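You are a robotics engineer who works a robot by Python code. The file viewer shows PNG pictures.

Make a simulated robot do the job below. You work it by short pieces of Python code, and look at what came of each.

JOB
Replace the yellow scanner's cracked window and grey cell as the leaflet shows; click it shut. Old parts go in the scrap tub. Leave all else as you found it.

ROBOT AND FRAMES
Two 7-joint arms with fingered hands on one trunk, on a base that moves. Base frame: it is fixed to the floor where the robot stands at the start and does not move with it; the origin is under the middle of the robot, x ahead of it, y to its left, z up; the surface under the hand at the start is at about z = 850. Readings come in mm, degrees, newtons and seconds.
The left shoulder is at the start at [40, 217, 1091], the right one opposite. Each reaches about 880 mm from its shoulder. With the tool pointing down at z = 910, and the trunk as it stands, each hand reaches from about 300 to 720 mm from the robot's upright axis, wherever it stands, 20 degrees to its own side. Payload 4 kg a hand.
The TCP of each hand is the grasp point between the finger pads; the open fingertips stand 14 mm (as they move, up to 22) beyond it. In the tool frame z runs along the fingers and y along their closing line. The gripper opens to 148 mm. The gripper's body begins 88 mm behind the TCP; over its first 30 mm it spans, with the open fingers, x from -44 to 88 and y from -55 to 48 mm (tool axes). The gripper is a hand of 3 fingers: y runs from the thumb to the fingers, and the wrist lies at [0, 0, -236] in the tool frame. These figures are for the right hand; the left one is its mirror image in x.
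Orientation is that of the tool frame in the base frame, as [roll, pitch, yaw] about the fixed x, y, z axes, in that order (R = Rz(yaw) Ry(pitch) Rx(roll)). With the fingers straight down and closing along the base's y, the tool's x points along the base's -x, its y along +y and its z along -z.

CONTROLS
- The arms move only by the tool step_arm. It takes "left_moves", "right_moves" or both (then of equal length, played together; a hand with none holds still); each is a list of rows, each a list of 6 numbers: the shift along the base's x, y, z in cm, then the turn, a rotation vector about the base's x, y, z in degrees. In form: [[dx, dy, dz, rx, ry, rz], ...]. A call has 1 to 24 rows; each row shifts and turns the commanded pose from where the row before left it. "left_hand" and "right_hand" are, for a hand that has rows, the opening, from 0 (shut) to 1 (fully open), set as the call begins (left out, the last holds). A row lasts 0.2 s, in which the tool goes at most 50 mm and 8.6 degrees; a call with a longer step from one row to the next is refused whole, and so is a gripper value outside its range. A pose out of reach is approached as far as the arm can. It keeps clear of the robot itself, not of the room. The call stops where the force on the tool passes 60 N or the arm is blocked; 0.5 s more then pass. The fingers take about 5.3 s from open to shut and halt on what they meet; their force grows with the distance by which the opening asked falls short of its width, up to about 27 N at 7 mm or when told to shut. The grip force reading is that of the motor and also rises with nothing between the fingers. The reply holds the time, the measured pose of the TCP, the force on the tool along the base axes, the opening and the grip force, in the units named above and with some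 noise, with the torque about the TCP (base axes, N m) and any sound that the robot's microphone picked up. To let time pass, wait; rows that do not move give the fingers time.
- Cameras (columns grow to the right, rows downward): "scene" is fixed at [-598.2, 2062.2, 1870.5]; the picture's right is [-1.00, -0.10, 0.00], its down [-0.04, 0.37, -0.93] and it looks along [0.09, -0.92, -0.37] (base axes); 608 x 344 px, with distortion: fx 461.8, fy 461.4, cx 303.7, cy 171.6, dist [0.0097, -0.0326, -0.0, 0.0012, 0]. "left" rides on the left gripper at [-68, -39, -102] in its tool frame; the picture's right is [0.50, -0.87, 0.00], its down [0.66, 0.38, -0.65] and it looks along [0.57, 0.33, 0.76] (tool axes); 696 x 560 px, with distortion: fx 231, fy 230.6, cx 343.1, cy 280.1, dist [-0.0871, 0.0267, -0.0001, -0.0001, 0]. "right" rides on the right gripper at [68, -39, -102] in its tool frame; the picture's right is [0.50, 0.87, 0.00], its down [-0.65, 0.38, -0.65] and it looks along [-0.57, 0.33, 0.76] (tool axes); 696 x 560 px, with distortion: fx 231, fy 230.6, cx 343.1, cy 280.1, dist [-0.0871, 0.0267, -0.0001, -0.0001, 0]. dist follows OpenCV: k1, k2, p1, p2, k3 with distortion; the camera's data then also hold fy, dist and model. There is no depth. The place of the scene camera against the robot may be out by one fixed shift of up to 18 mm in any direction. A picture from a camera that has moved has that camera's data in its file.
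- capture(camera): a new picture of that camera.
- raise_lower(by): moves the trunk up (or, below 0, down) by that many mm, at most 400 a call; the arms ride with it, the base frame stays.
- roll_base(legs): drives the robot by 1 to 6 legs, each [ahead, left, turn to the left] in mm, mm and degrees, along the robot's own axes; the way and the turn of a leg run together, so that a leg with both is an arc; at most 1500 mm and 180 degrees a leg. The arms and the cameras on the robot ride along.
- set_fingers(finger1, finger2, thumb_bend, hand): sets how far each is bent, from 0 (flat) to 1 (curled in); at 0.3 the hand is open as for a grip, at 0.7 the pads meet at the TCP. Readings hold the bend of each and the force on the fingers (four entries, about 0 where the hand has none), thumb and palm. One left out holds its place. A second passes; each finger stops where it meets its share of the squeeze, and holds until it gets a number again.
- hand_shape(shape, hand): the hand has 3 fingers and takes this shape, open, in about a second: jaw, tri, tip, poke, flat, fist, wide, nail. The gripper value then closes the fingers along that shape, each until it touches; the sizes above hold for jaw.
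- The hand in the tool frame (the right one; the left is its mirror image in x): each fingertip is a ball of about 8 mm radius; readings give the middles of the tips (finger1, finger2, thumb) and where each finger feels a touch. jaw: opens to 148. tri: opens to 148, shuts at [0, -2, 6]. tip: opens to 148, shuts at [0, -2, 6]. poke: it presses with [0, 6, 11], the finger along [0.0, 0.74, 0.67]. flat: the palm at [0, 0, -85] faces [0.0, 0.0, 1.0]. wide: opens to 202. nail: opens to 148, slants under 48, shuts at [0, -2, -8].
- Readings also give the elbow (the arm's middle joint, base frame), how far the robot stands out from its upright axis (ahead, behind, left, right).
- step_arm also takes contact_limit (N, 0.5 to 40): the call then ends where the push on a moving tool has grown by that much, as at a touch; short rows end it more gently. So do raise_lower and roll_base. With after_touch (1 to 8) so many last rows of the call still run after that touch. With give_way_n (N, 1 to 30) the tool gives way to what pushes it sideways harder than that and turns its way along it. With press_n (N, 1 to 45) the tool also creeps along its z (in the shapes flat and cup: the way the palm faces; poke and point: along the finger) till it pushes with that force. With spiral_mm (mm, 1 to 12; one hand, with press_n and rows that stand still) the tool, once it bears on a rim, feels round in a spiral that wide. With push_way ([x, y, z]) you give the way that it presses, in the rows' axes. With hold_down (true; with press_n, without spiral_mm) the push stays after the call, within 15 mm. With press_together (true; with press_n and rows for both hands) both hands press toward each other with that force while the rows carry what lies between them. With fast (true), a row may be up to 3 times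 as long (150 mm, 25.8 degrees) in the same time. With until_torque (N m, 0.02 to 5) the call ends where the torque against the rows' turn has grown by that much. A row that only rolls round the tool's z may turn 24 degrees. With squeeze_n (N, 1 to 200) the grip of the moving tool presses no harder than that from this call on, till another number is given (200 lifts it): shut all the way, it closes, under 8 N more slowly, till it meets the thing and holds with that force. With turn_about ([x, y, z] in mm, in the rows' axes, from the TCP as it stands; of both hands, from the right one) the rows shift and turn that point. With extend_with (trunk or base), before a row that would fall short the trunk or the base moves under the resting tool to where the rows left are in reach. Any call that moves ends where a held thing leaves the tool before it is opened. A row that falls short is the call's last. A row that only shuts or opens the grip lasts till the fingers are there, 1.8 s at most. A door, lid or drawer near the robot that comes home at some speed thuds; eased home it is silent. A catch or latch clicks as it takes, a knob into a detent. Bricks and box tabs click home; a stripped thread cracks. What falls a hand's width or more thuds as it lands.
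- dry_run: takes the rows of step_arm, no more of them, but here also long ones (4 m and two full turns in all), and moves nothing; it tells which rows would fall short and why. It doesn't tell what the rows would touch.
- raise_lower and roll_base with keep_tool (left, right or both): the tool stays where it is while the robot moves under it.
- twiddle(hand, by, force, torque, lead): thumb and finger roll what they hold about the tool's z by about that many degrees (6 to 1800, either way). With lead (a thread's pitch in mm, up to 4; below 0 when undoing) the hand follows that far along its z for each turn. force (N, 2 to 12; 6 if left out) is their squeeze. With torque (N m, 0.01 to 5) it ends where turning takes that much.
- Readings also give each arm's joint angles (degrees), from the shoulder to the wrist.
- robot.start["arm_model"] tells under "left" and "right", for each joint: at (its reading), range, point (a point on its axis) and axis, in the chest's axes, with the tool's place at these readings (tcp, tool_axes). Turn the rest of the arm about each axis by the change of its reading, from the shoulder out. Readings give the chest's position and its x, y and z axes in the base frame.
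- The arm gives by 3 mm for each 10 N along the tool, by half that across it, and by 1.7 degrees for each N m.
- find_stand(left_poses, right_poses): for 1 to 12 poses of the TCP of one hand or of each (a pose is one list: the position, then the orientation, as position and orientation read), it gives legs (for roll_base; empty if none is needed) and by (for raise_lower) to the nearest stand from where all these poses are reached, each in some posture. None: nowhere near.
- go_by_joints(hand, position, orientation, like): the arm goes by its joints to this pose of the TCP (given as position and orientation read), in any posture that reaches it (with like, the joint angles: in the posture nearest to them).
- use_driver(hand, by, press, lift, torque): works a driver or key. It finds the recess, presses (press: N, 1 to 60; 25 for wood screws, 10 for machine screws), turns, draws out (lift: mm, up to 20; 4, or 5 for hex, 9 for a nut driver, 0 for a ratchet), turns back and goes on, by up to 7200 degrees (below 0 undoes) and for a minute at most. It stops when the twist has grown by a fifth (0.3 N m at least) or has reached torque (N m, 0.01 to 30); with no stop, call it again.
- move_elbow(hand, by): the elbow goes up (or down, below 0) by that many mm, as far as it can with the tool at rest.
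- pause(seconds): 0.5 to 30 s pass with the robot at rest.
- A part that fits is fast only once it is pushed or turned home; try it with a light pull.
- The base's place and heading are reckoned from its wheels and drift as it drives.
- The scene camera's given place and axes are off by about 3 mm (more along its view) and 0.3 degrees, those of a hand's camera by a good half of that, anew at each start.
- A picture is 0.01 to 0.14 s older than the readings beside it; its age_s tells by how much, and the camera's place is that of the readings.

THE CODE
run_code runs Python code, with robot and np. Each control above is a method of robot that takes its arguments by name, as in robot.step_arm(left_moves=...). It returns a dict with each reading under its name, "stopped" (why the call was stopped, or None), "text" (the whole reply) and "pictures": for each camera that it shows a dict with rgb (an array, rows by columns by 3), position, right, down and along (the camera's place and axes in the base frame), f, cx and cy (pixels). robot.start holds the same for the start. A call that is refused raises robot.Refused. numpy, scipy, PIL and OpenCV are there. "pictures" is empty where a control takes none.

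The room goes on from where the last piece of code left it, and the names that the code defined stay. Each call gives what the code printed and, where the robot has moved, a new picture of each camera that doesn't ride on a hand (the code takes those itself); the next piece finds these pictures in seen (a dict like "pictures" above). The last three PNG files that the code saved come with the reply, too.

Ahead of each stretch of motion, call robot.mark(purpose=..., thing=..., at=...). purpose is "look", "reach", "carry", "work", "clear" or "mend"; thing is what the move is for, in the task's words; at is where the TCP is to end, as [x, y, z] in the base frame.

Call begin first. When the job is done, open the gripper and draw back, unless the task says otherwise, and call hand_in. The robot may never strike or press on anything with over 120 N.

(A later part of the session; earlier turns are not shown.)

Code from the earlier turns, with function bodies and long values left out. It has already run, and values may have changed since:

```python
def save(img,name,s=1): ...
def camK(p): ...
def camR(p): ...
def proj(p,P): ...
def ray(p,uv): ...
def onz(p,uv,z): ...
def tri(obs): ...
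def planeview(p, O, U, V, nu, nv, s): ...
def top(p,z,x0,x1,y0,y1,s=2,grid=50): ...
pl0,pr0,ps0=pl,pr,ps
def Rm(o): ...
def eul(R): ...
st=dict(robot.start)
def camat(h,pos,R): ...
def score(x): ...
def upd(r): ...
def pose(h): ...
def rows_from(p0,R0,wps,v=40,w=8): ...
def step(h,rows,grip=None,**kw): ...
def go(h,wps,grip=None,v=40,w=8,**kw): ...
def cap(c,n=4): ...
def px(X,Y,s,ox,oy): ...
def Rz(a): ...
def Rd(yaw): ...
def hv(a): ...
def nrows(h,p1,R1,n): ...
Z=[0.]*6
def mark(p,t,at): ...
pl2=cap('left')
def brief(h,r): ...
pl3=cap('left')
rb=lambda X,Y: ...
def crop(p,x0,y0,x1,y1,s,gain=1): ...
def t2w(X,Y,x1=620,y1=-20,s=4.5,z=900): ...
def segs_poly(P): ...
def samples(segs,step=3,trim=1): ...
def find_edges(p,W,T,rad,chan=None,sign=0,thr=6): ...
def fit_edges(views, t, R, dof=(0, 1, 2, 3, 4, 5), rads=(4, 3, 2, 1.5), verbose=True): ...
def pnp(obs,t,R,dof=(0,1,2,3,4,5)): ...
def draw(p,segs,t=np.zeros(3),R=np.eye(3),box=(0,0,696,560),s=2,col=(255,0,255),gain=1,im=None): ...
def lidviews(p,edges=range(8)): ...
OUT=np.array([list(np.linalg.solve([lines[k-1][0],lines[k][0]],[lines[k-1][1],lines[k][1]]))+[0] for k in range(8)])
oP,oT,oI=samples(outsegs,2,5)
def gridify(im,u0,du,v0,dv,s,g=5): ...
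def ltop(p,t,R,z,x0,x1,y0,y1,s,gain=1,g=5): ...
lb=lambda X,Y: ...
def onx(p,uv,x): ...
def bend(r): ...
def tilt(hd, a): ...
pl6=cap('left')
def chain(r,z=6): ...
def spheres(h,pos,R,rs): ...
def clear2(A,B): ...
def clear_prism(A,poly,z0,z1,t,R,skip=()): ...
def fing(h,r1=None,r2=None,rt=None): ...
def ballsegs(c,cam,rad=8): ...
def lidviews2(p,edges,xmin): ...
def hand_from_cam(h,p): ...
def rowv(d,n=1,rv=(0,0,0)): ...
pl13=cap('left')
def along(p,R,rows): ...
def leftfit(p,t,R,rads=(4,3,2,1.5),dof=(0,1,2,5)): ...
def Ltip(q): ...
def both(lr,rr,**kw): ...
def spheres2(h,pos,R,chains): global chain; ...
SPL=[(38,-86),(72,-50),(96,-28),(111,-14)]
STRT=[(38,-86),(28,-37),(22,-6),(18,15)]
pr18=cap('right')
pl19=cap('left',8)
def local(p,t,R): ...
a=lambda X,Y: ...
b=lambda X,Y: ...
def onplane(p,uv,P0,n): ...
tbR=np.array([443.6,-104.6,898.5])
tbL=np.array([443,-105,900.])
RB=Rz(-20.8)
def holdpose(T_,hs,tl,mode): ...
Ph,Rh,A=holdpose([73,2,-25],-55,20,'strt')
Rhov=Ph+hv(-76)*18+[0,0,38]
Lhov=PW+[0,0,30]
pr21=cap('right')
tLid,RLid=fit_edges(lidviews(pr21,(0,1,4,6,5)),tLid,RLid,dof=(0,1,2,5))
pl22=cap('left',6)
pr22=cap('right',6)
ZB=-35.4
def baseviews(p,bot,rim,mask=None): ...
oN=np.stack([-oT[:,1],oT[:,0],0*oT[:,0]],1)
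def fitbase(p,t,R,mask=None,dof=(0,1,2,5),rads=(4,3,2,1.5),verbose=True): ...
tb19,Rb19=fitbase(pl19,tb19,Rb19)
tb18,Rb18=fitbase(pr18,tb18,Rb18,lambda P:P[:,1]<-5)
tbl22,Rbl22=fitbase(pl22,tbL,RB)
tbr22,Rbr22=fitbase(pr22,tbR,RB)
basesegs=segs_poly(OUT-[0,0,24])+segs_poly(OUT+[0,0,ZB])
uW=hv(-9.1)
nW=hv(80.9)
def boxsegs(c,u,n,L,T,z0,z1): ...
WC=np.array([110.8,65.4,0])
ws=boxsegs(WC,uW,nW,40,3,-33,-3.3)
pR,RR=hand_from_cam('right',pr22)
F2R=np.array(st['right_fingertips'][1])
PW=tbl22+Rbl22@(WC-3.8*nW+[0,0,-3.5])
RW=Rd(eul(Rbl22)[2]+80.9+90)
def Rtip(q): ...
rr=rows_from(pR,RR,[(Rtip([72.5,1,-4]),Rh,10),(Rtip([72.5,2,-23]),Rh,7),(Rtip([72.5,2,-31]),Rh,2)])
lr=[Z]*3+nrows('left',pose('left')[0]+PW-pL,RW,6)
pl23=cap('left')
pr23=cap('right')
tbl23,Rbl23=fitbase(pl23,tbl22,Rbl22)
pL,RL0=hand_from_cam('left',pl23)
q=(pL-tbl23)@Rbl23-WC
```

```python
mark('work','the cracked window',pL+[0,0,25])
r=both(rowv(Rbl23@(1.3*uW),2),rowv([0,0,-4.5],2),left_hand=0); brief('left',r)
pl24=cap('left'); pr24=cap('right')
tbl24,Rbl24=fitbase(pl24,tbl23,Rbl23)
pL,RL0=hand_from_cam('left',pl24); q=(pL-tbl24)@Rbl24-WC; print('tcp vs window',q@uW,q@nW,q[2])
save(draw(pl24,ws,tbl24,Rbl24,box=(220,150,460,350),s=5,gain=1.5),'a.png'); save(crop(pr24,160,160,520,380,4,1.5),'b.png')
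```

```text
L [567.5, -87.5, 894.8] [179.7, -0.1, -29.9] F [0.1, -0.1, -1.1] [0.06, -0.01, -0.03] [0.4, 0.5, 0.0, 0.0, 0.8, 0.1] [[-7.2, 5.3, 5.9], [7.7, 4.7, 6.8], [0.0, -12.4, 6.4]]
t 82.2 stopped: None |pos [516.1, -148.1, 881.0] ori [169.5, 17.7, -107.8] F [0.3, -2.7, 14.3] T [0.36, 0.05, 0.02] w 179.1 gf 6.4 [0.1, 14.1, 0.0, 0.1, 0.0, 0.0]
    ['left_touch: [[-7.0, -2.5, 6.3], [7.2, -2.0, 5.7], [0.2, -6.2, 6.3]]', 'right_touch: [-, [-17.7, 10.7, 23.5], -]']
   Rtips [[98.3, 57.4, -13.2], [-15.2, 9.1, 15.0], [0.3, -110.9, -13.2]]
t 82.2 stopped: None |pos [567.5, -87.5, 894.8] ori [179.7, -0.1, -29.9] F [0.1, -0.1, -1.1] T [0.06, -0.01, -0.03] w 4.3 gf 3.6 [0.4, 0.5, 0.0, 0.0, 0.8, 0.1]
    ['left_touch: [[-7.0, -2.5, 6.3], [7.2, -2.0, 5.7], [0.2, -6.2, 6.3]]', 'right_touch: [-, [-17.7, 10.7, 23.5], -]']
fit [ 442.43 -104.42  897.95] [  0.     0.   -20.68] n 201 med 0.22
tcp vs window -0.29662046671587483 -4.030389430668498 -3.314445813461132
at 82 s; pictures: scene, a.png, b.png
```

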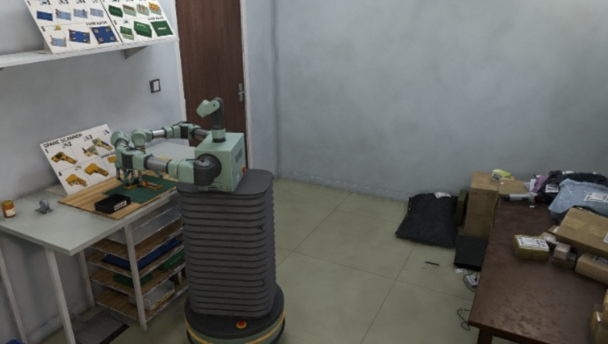

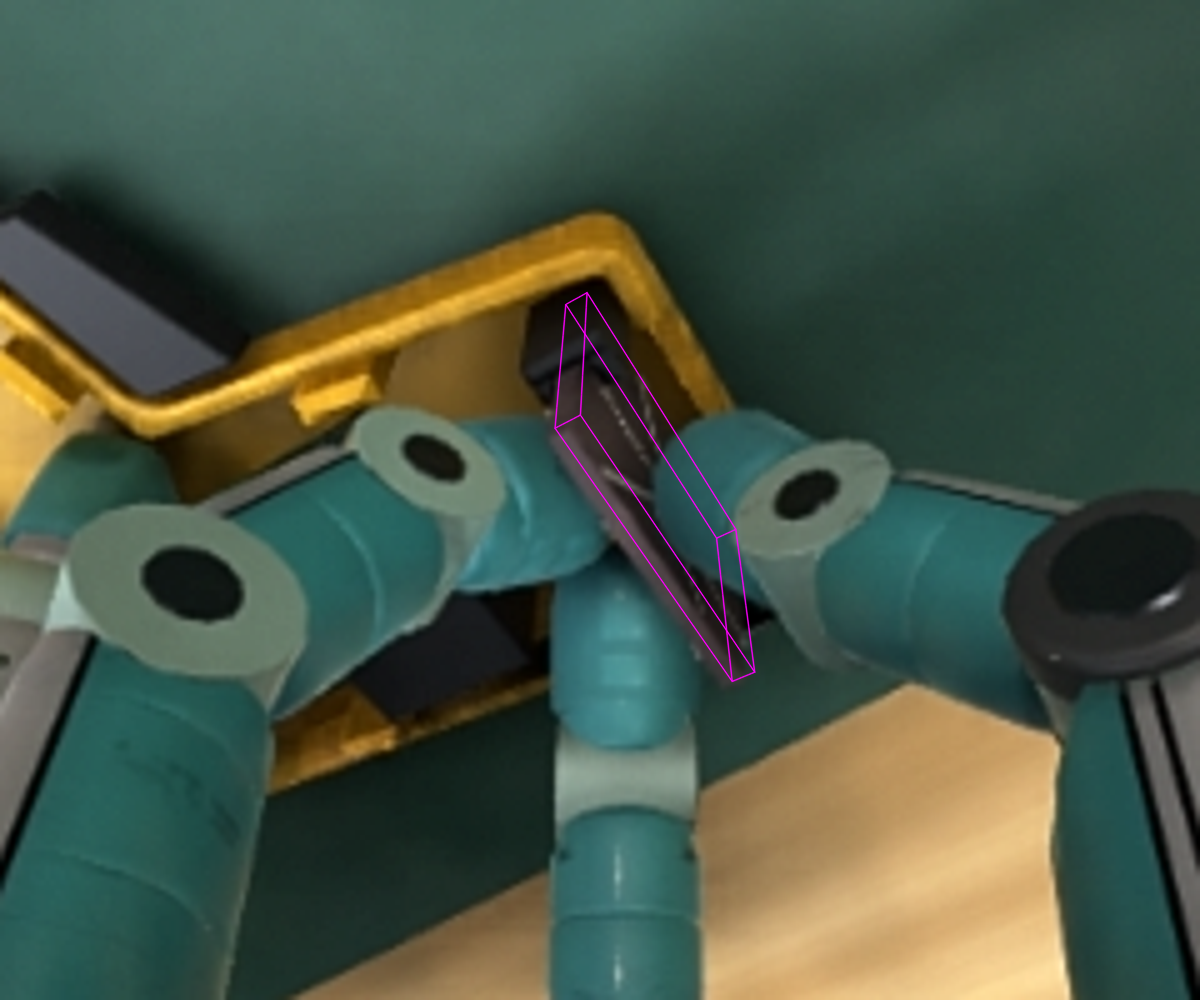

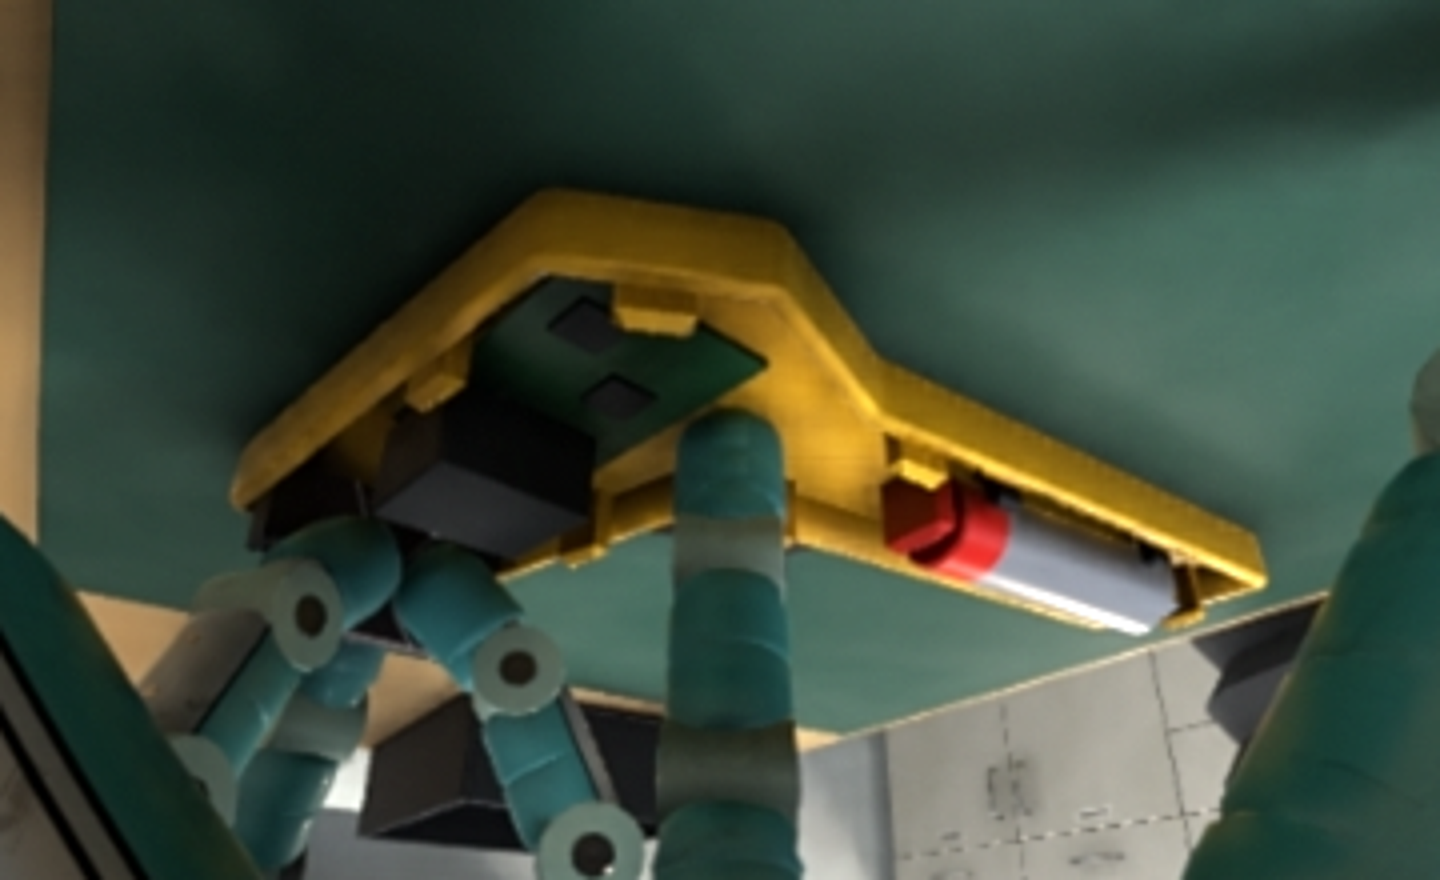

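```python
r=step('left',[Z]*3+rowv([0,0,7],4),contact_limit=9); print(r['left_fingertips'],r['right_force'])
pl25=cap('left')
save(crop(pl25,220,150,460,350,5,1.5),'a.png')
```

```text
t 84.0 stopped: None |pos [566.8, -88.5, 901.6] ori [179.7, -0.1, -29.8] F [0.1, 1.3, -0.3] T [0.01, -0.05, -0.04] w 4.0 gf 20.1 [0.1, 0.0, 0.1, 0.0, 17.9, 0.0]
    ['left_touch: [-, -, [-0.3, -5.2, 5.4]]', 'right_touch: [-, [-18.1, 10.9, 22.7], -]']
[[-5.1, 2.9, 4.5], [5.6, 3.5, 4.8], [-0.1, -9.0, 4.3]] [0.0, -1.8, 14.6]
at 84 s; pictures: scene, a.png
```

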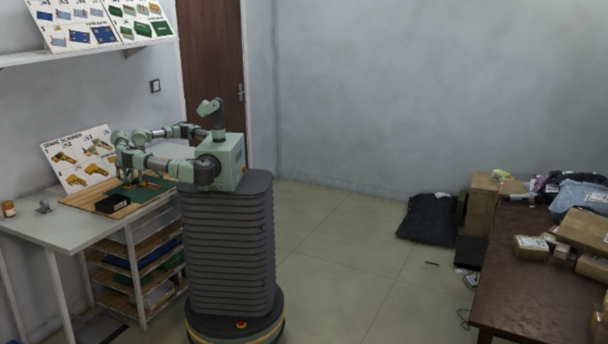

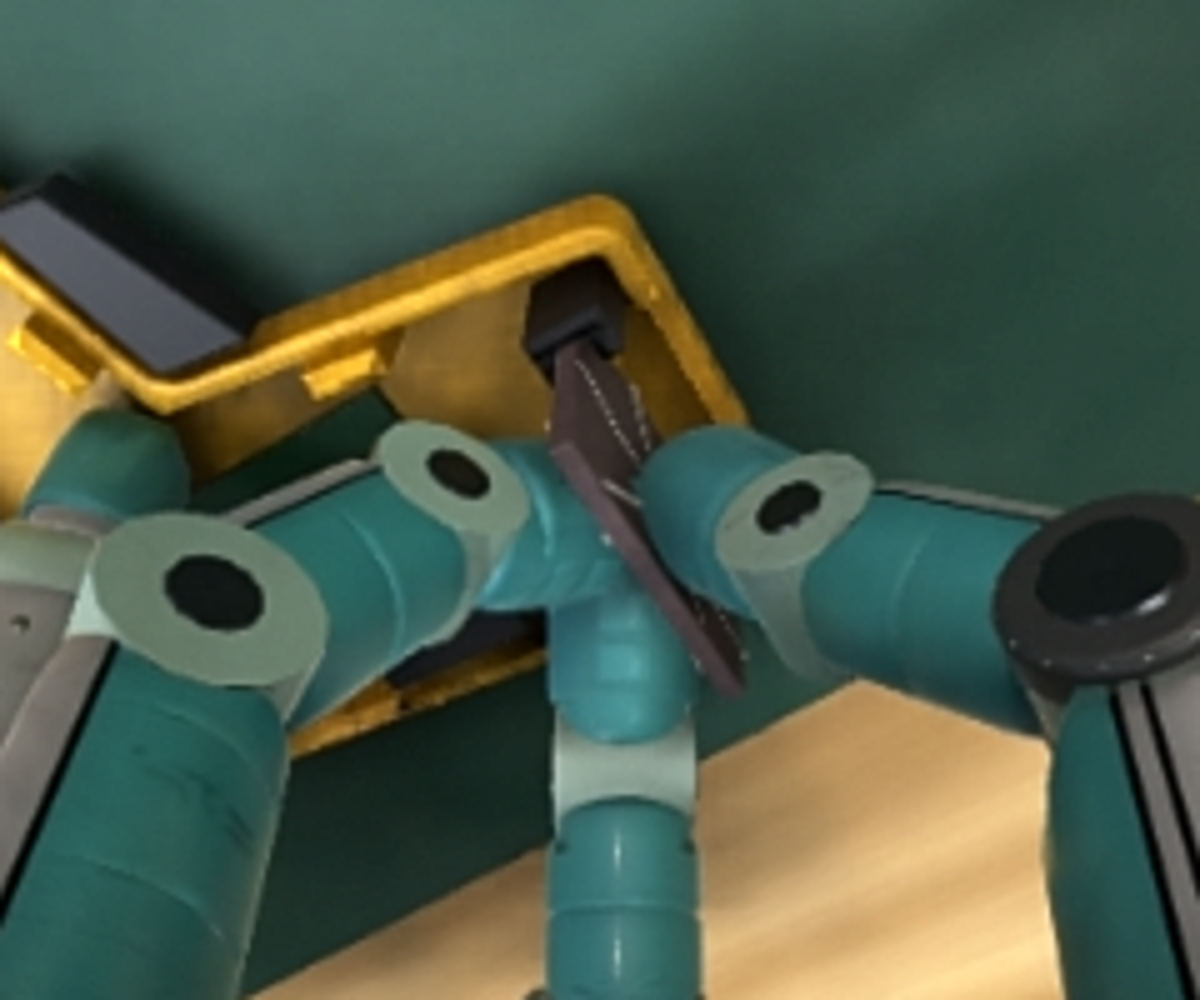

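```python
h2=lambda p,X,Y:(p,px(X,Y,2,0,0))
c1=tri([h2(pl0,563,367),h2(pl13,117,768),h2(pl2,63,606)]); c2=tri([h2(pl0,828,323),h2(pl13,400,640),h2(pl3,130,630)]); c4=tri([h2(pl0,612,522),h2(pl2,255,705),h2(pl6,234,869)])
print(c1,c2,c4); zr=np.mean([c1[0][2],c2[0][2],c4[0][2]])
TUB=np.array([onz(pl0,px(X,Y,2,0,0),zr) for X,Y in((563,367),(828,323),(822,497),(612,522))]); print(TUB,TUB.mean(0),(TUB-tbL)@RB)
```

```text
(array([599.27, 184.28, 898.57]), [array([-0.1, -0.8]), array([-0.6,  0.1]), array([1.2, 0.7])]) (array([551.9 ,  64.1 , 898.39]), [array([0.3, 1.1]), array([-0.7,  0.1]), array([-0.4, -1.1])]) (array([507.82, 219.88, 898.26]), [array([0.2, 0.6]), array([-0.2,  0.1]), array([-0.1, -1.1])])
[[598.57 184.77 898.41]
 [552.93  64.03 898.41]
 [461.37  99.79 898.41]
 [508.73 219.47 898.41]] [530.4  142.01 898.41] [[ 42.54 326.13  -1.59]
 [ 42.75 197.05  -1.59]
 [-55.55 197.96  -1.59]
 [-53.78 326.66  -1.59]]
at 84 s; pictures: none, as the robot has not moved
```

```python
pL,RL0=pose('left'); Pd=tbL+RB@np.array([-6,282,0]); Pd[2]=898.5; Rt=Rd(158)
wp=[(pL+[0,0,14],RL0,5),(pL+[0,8,36],RL0,14),(pL+[-3,45,48],None,30),(Pd+[0,-25,48],Rt,45),(Pd+[0,0,28],None,25),(Pd,None,12)]
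lr=rows_from(pL,RL0,wp); print(len(lr),robot.dry_run(left_moves=lr)['text'])
mark('carry','the cracked window',Pd)
r=step('left',lr); print(r['right_force'])
pl26=cap('left'); pr26=cap('right',8)
save(crop(pl26,0,0,696,560,2,1.3),'a.png'); save(crop(pr26,200,220,340,330,9,2.5),'b.png')
```

```text
17 every row is in reach
left fingertips at the last pose, as now bent (base frame): [[533.0, 160.0, 894.0], [542.0, 157.0, 894.0], [542.0, 171.0, 894.0]]
t 88.4 stopped: None |pos [538.8, 162.6, 900.1] ori [-179.8, 0.0, -21.6] F [-0.2, -0.3, -0.3] T [0.01, -0.01, 0.02] w 4.0 gf 19.7 [0.0, 0.0, 0.0, 0.0, 17.6, 0.2]
    ['left_touch: [-, -, [-0.2, -4.9, 4.2]]', 'right_touch: [-, [-16.8, 10.3, 23.0], -]']
[1.4, -1.8, 13.5]
at 88 s; pictures: scene, a.png, b.png
```

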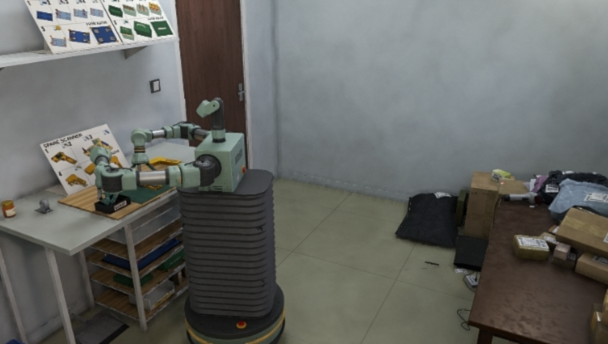

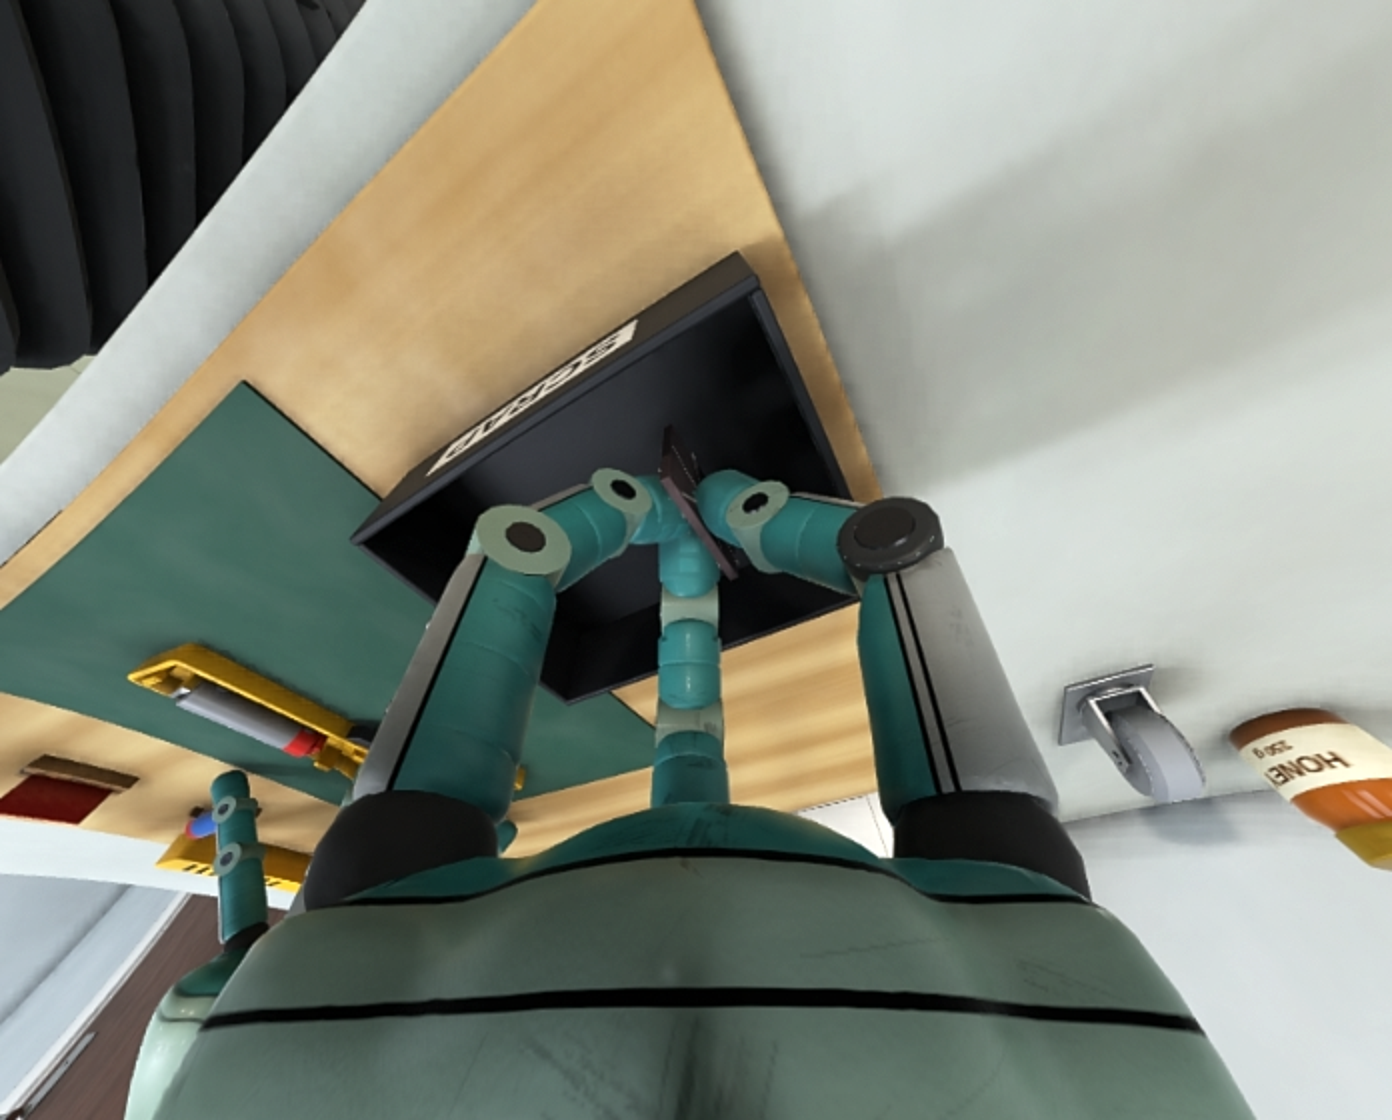

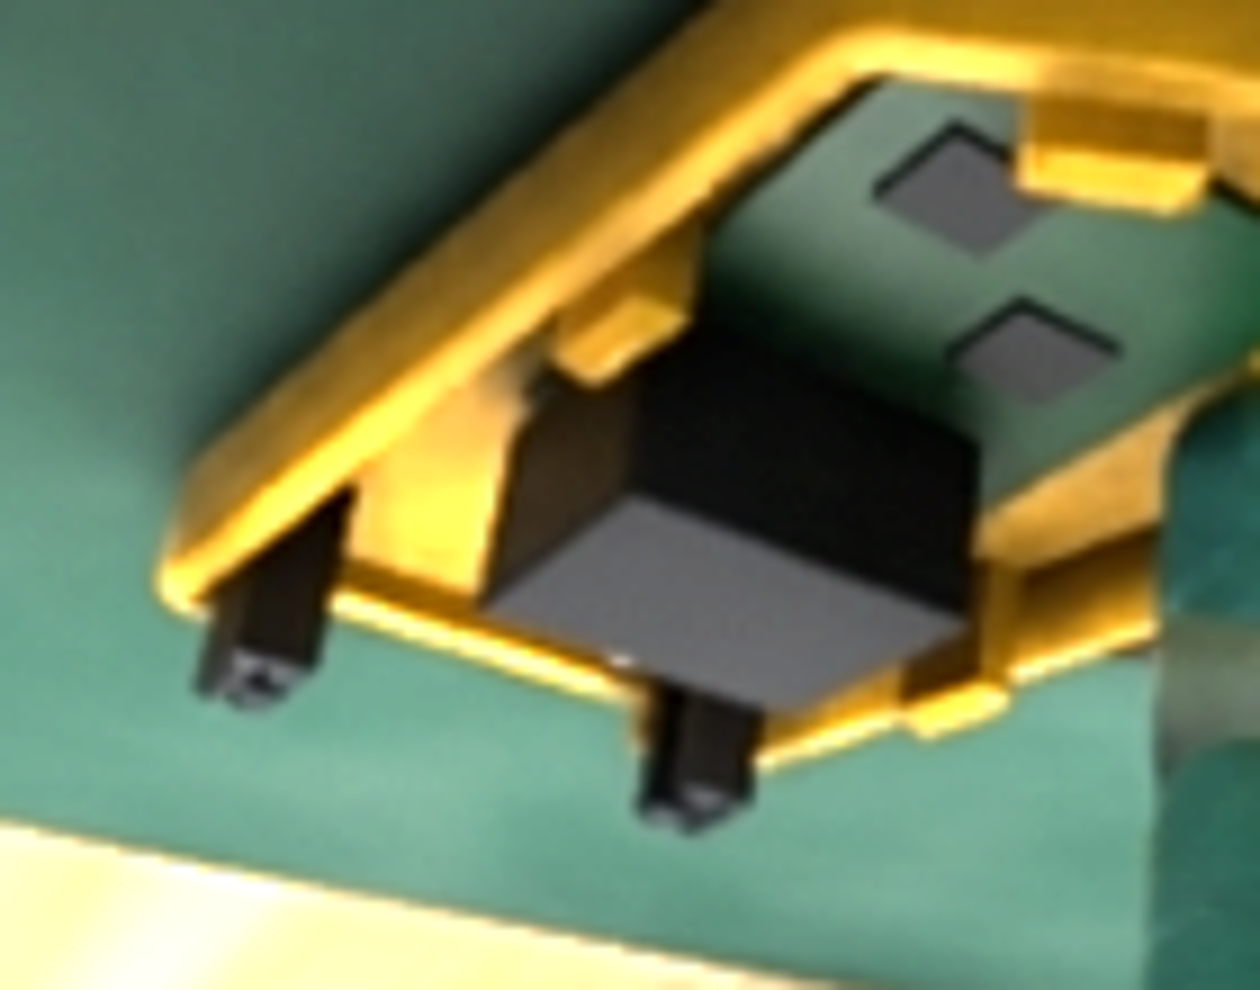

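```python
mark('clear','the cracked window',Pd+[0,0,35])
r=step('left',rowv([0,0,-3.5],1),grip=(27-8)/74)
pL,RL0=pose('left'); tbL=np.array([442.3,-104.8,898.5]); RB=Rz(-20.65)
CC=np.array([-2.5,0,-23.8]); PC=tbL+RB@np.array([-2.5,-9,-10]); RC=Rd(-20.65+180)
Ch=PC+RB@np.array([-4,3,16])
lr=rows_from(pL,RL0,[(pL+[0,0,28],RL0,14),(pL+[-10,-30,42],None,30),(PC+RB@np.array([-18,60,42]),RC,42),(PC+RB@np.array([-12,15,30]),None,25),(Ch,None,12)])
A=spheres2('right',*pose('right'),[SPL,STRT,SPL])
print([float(clear2(A,spheres('left',p,R,[27]*3))[0]) for p,R in along(pL,RL0,lr)]); print(robot.dry_run(left_moves=lr)['text'])
mark('reach','the grey cell',PC)
r=step('left',lr); print(r['left_fingertips'],r['right_force'])
pl27=cap('left',6); tbl27,Rbl27=fitbase(pl27,tbL,RB)
def cylsegs(c,u,L,rad,cam):
    c=np.array(c,float); d=cam-c; d-=u*(d@u); D=np.linalg.norm(d); d/=D; s_=np.cross(u,d); S=[]
    for sg in(1,-1):
        o=d*rad**2/D+sg*s_*rad*np.sqrt(1-rad**2/D**2); S.append((c+o-u*L/2,c+o+u*L/2))
        S+=segs_poly([c+sg*u*L/2+rad*(d*np.cos(a_)+s_*np.sin(a_)) for a_ in np.linspace(0,2*np.pi,20,endpoint=False)])
    return S
ex=np.array([1.,0,0])
save(draw(pl27,basesegs+cylsegs(CC,ex,65,9,local(pl27,tbl27,Rbl27)['position']),tbl27,Rbl27,box=(220,120,500,360),s=5,gain=1.3),'a.png')
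```

```text
t 89.1 stopped: None |pos [538.5, 161.6, 895.3] ori [-179.8, 0.0, -21.6] F [0.7, 0.3, 0.1] T [0.01, 0.01, -0.01] w 10.8 gf 0.1 [0.1, 0.0, 0.0, 0.1, 0.0, 0.0]
    ['right_touch: [-, [-17.2, 10.2, 22.3], -]']
[240.3, 242.0, 227.2, 212.4, 173.8, 135.8, 99.2, 65.6, 39.8, 28.0, 19.3, 16.1, 13.5]
every row is in reach
left fingertips at the last pose, as now bent (base frame): [[409.0, -113.0, 900.0], [450.0, -128.0, 899.0], [443.0, -84.0, 899.0]]
t 92.8 stopped: None |pos [433.8, -108.3, 905.1] ori [-179.9, -0.1, -20.6] F [-0.1, 0.2, -0.9] T [0.02, -0.02, -0.02] w 38.4 gf 0.0 [0.0, 0.0, 0.0, 0.0, 0.1, 0.0]
    ['right_touch: [-, [-18.4, 11.0, 23.4], -]']
[[-22.9, 12.8, 6.4], [22.0, 12.8, 6.0], [-0.1, -26.3, 5.9]] [0.2, -2.7, 13.8]
fit [ 442.56 -104.08  896.82] [  0.     0.   -21.12] n 133 med 0.15
at 93 s; pictures: scene, a.png
```

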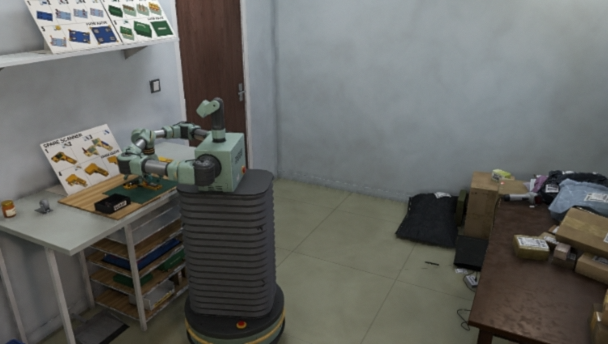

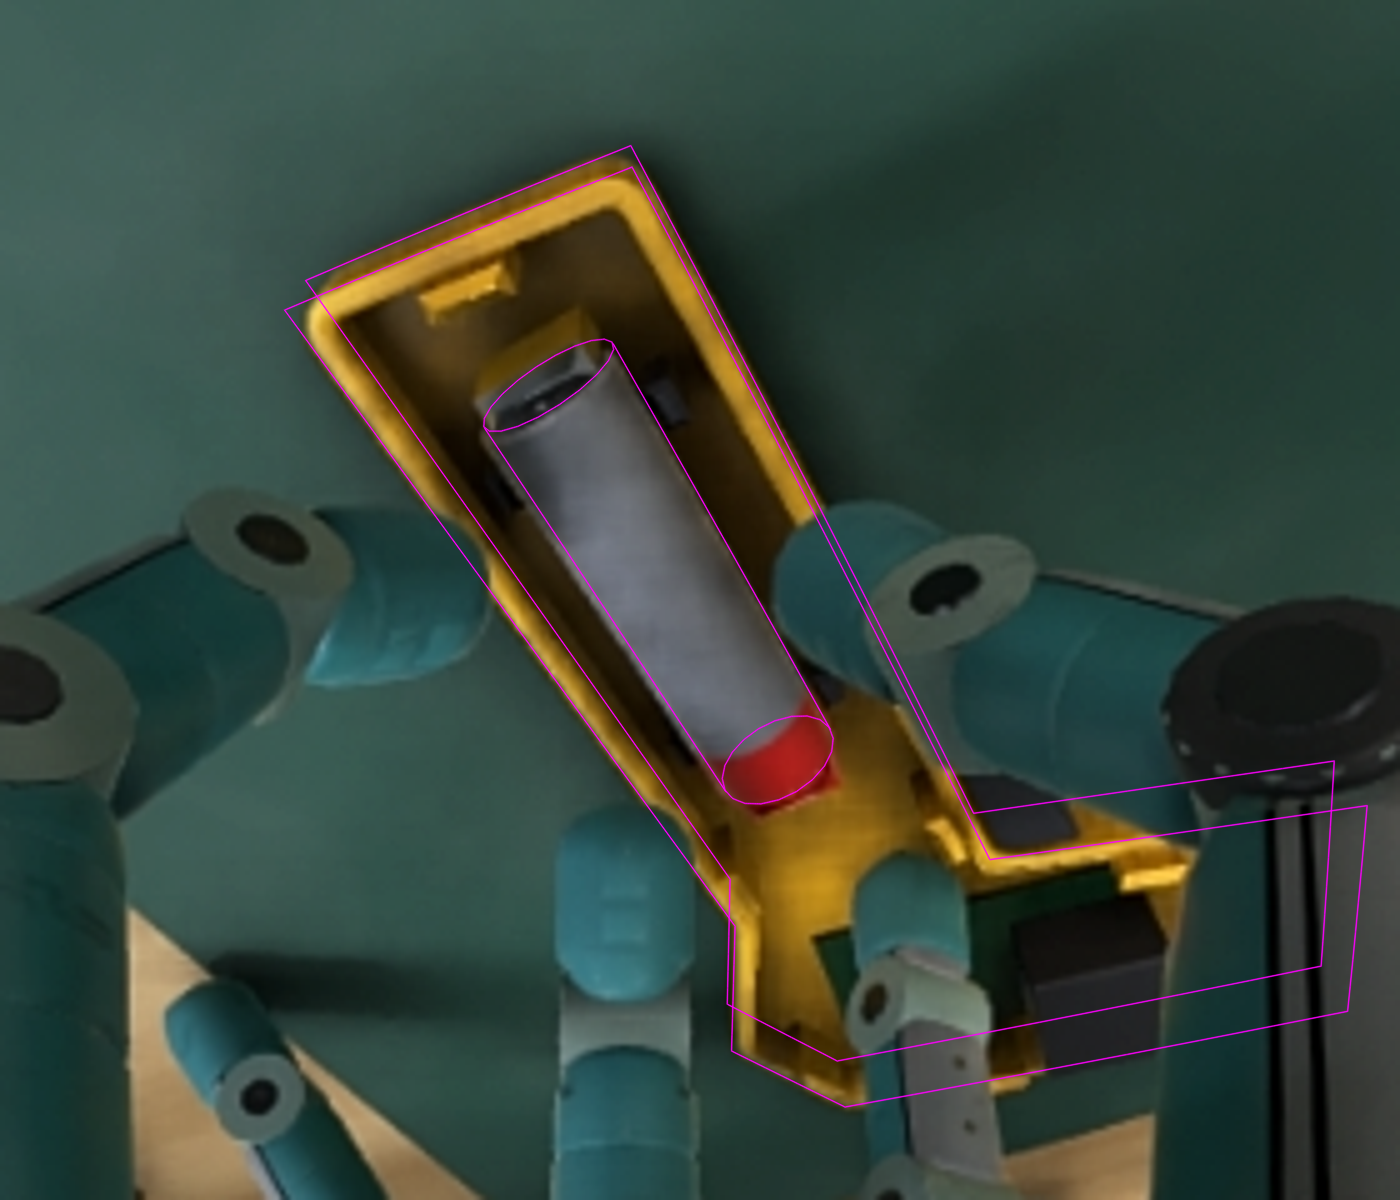

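```python
CC=np.array([-2.3,-0.3,-23.8])
pL,RL0=hand_from_cam('left',pl27); PC=tbl27+Rbl27@np.array([-2.5,-9,-9]); RC=Rd(-20.9+180)
r=step('left',rows_from(pL,RL0,[(PC+[0,0,3],RC,5),(PC+[0,0,-3],RC,1.5)]),contact_limit=3); print(r['left_fingertips'])
r=step('left',[Z]*6,grip=0,squeeze_n=12,press_n=4); print(r['left_fingertips'],r['right_force'])
pl28=cap('left'); pr28=cap('right'); tbl28,Rbl28=fitbase(pl28,tbl27,Rbl27); pL,RL0=hand_from_cam('left',pl28)
print([((pL+RL0@np.array(f)-tbl28)@Rbl28).round(1) for f in st['left_fingertips']])
save(crop(pl28,220,120,500,360,5,1.3),'a.png'); save(crop(pr28,320,200,520,360,6,1.5),'b.png')
```

```text
t 94.6 stopped: stopped in row 7 (left hand): the force on the tool changed by as much as was asked; the commanded pose now lies on the row's line, as far along as the tool got |pos [439.1, -114.7, 891.5] ori [-179.8, 0.0, -21.1] F [-0.4, 1.4, 1.2] T [0.02, 0.01, -0.02] w 38.5 gf 0.0 [0.3, 0.8, 0.0, 0.1, 0.1, 0.0]
    ['left_touch: [-, [23.2, 9.7, 14.8], -]', 'right_touch: [-, [-13.7, 8.5, 21.0], -]', "stopped in row 7 (left hand): the force on the tool changed by as much as was asked; the commanded pose now lies on the row's line, as far along as the tool got"]
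[[-24.3, 14.4, 6.1], [22.0, 12.8, 6.0], [-0.1, -26.3, 5.9]]
t 98.0 stopped: None |pos [437.2, -116.0, 891.6] ori [-179.7, -0.1, -21.1] F [0.1, 0.4, 3.4] T [0.05, -0.01, 0.03] w 13.3 gf 4.9 [0.0, 0.1, 0.0, 0.1, 7.3, 0.1]
    ['left_mean force: [0.01, 0.18, 3.63]', 'left_touch: [-, -, [-0.9, -16.9, 9.4]]', 'right_mean force: [-0.24, -0.03, 2.12]', 'right_touch: [-, [-13.3, 8.8, 20.6], -]']
[[-6.4, 4.9, 5.8], [5.3, 4.0, 5.9], [0.4, -20.4, 6.3]] [-0.1, 0.0, 1.6]
fit [ 442.25 -105.33  898.84] [  0.     0.   -20.41] n 111 med 0.34
[array([ -8.4, -13.3, -15. ]), array([  3.3, -12.6, -15.1]), array([ -1.2,  11.9, -15.5])]
at 98 s; pictures: scene, a.png, b.png
```

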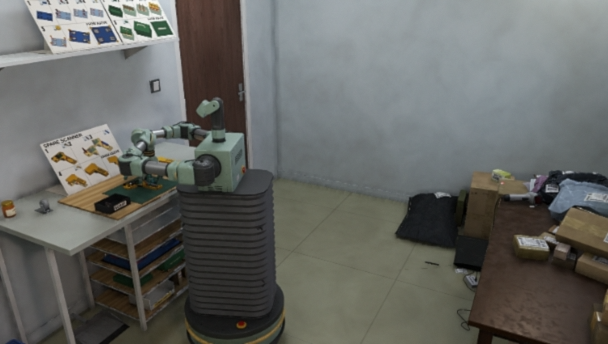

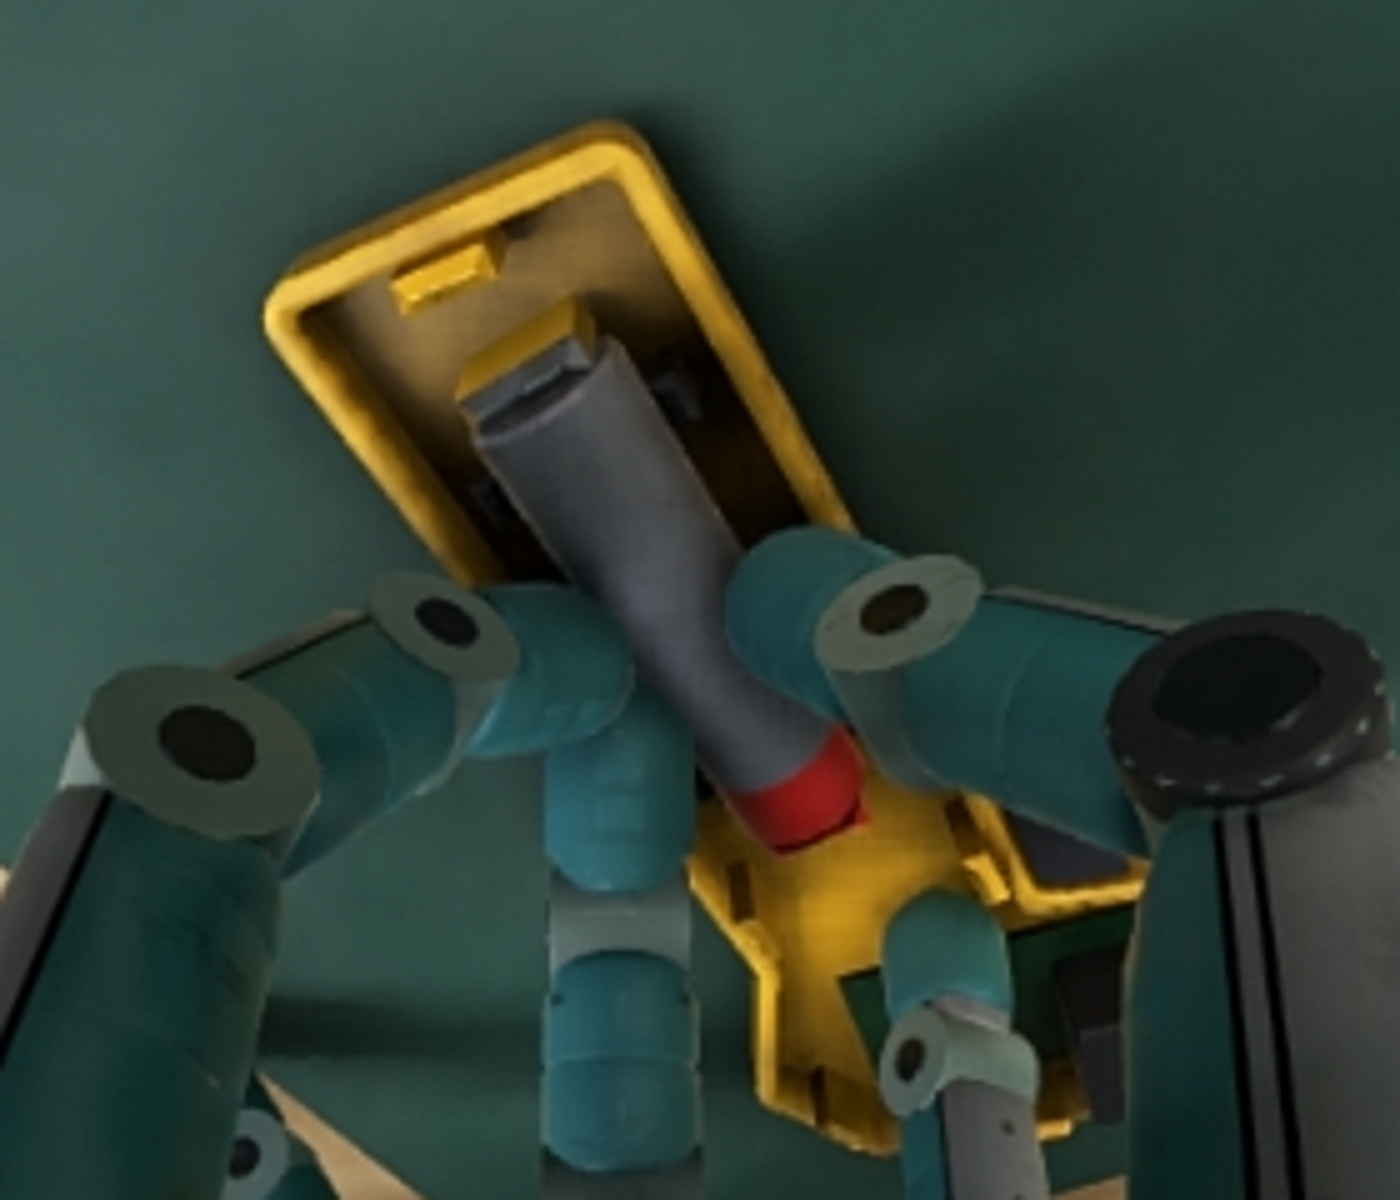

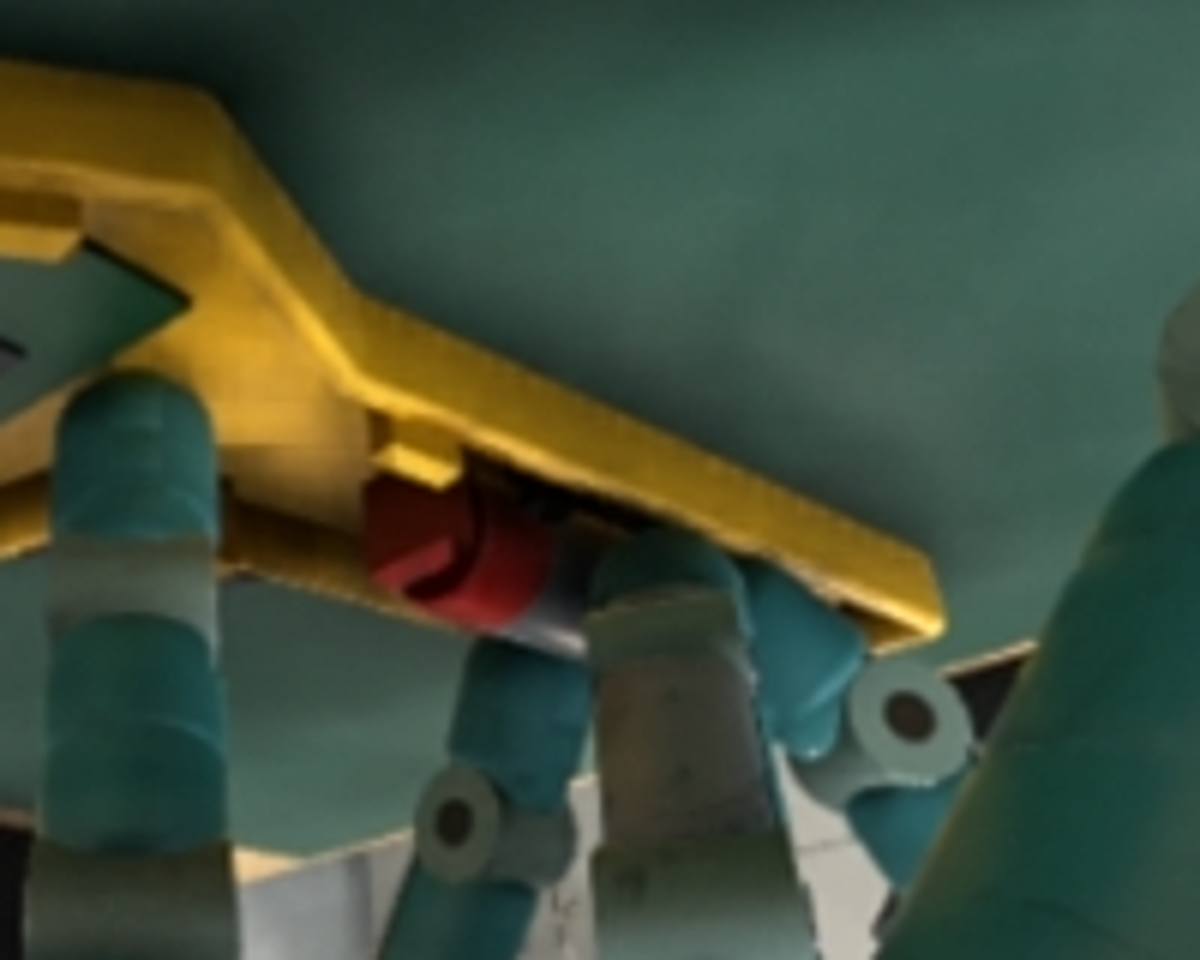

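```python
mark('work','the grey cell',pL+[0,0,20])
r=step('right',rowv([0,0,-5.5],2))
r=step('left',[Z]*5,squeeze_n=2,press_n=14); print(r['left_fingertips'],r['right_force'])
pl29=cap('left'); pr29=cap('right'); tbl29,Rbl29=fitbase(pl29,tbl28,Rbl28); pL,RL0=hand_from_cam('left',pl29)
print([((pL+RL0@np.array(f)-tbl29)@Rbl29).round(1) for f in st['left_fingertips']])
save(crop(pl29,220,120,500,360,5,1.3),'a.png'); save(crop(pr29,320,200,520,360,6,1.5),'b.png')
```

```text
t 98.7 stopped: None |pos [515.8, -149.4, 880.5] ori [169.4, 18.2, -107.8] F [0.3, -1.4, 9.7] T [0.23, 0.09, 0.03] w 179.1 gf 5.0 [0.0, 10.1, 0.0, 0.0, 0.1, 0.0]
    ['left_touch: [-, -, [-0.6, -17.2, 8.7]]', 'right_touch: [-, [-17.0, 10.8, 23.3], -]']
t 99.8 stopped: None |pos [438.3, -113.9, 890.1] ori [-179.8, -0.3, -20.9] F [0.2, 0.9, 12.9] T [0.09, -0.02, -0.01] w 13.3 gf 1.9 [0.0, 0.0, 0.0, 0.1, 8.3, 0.0]
    ['left_mean force: [0.26, 0.61, 10.18]', 'left_touch: [-, -, [-0.1, -16.8, 8.0]]', 'right_mean force: [0.08, -1.51, 9.98]', 'right_touch: [-, [-16.1, 11.2, 22.7], -]']
[[-6.4, 4.9, 5.8], [5.3, 4.0, 5.9], [-1.2, -22.2, 6.1]] [-0.2, -1.8, 9.1]
fit [ 444.43 -105.43  898.63] [  0.     0.   -20.29] n 111 med 0.32
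[array([-10.2, -13.3, -15.2]), array([  1.5, -12.5, -15.2]), array([ -4.6,  13.8, -15.4])]
at 100 s; pictures: scene, a.png, b.png
```

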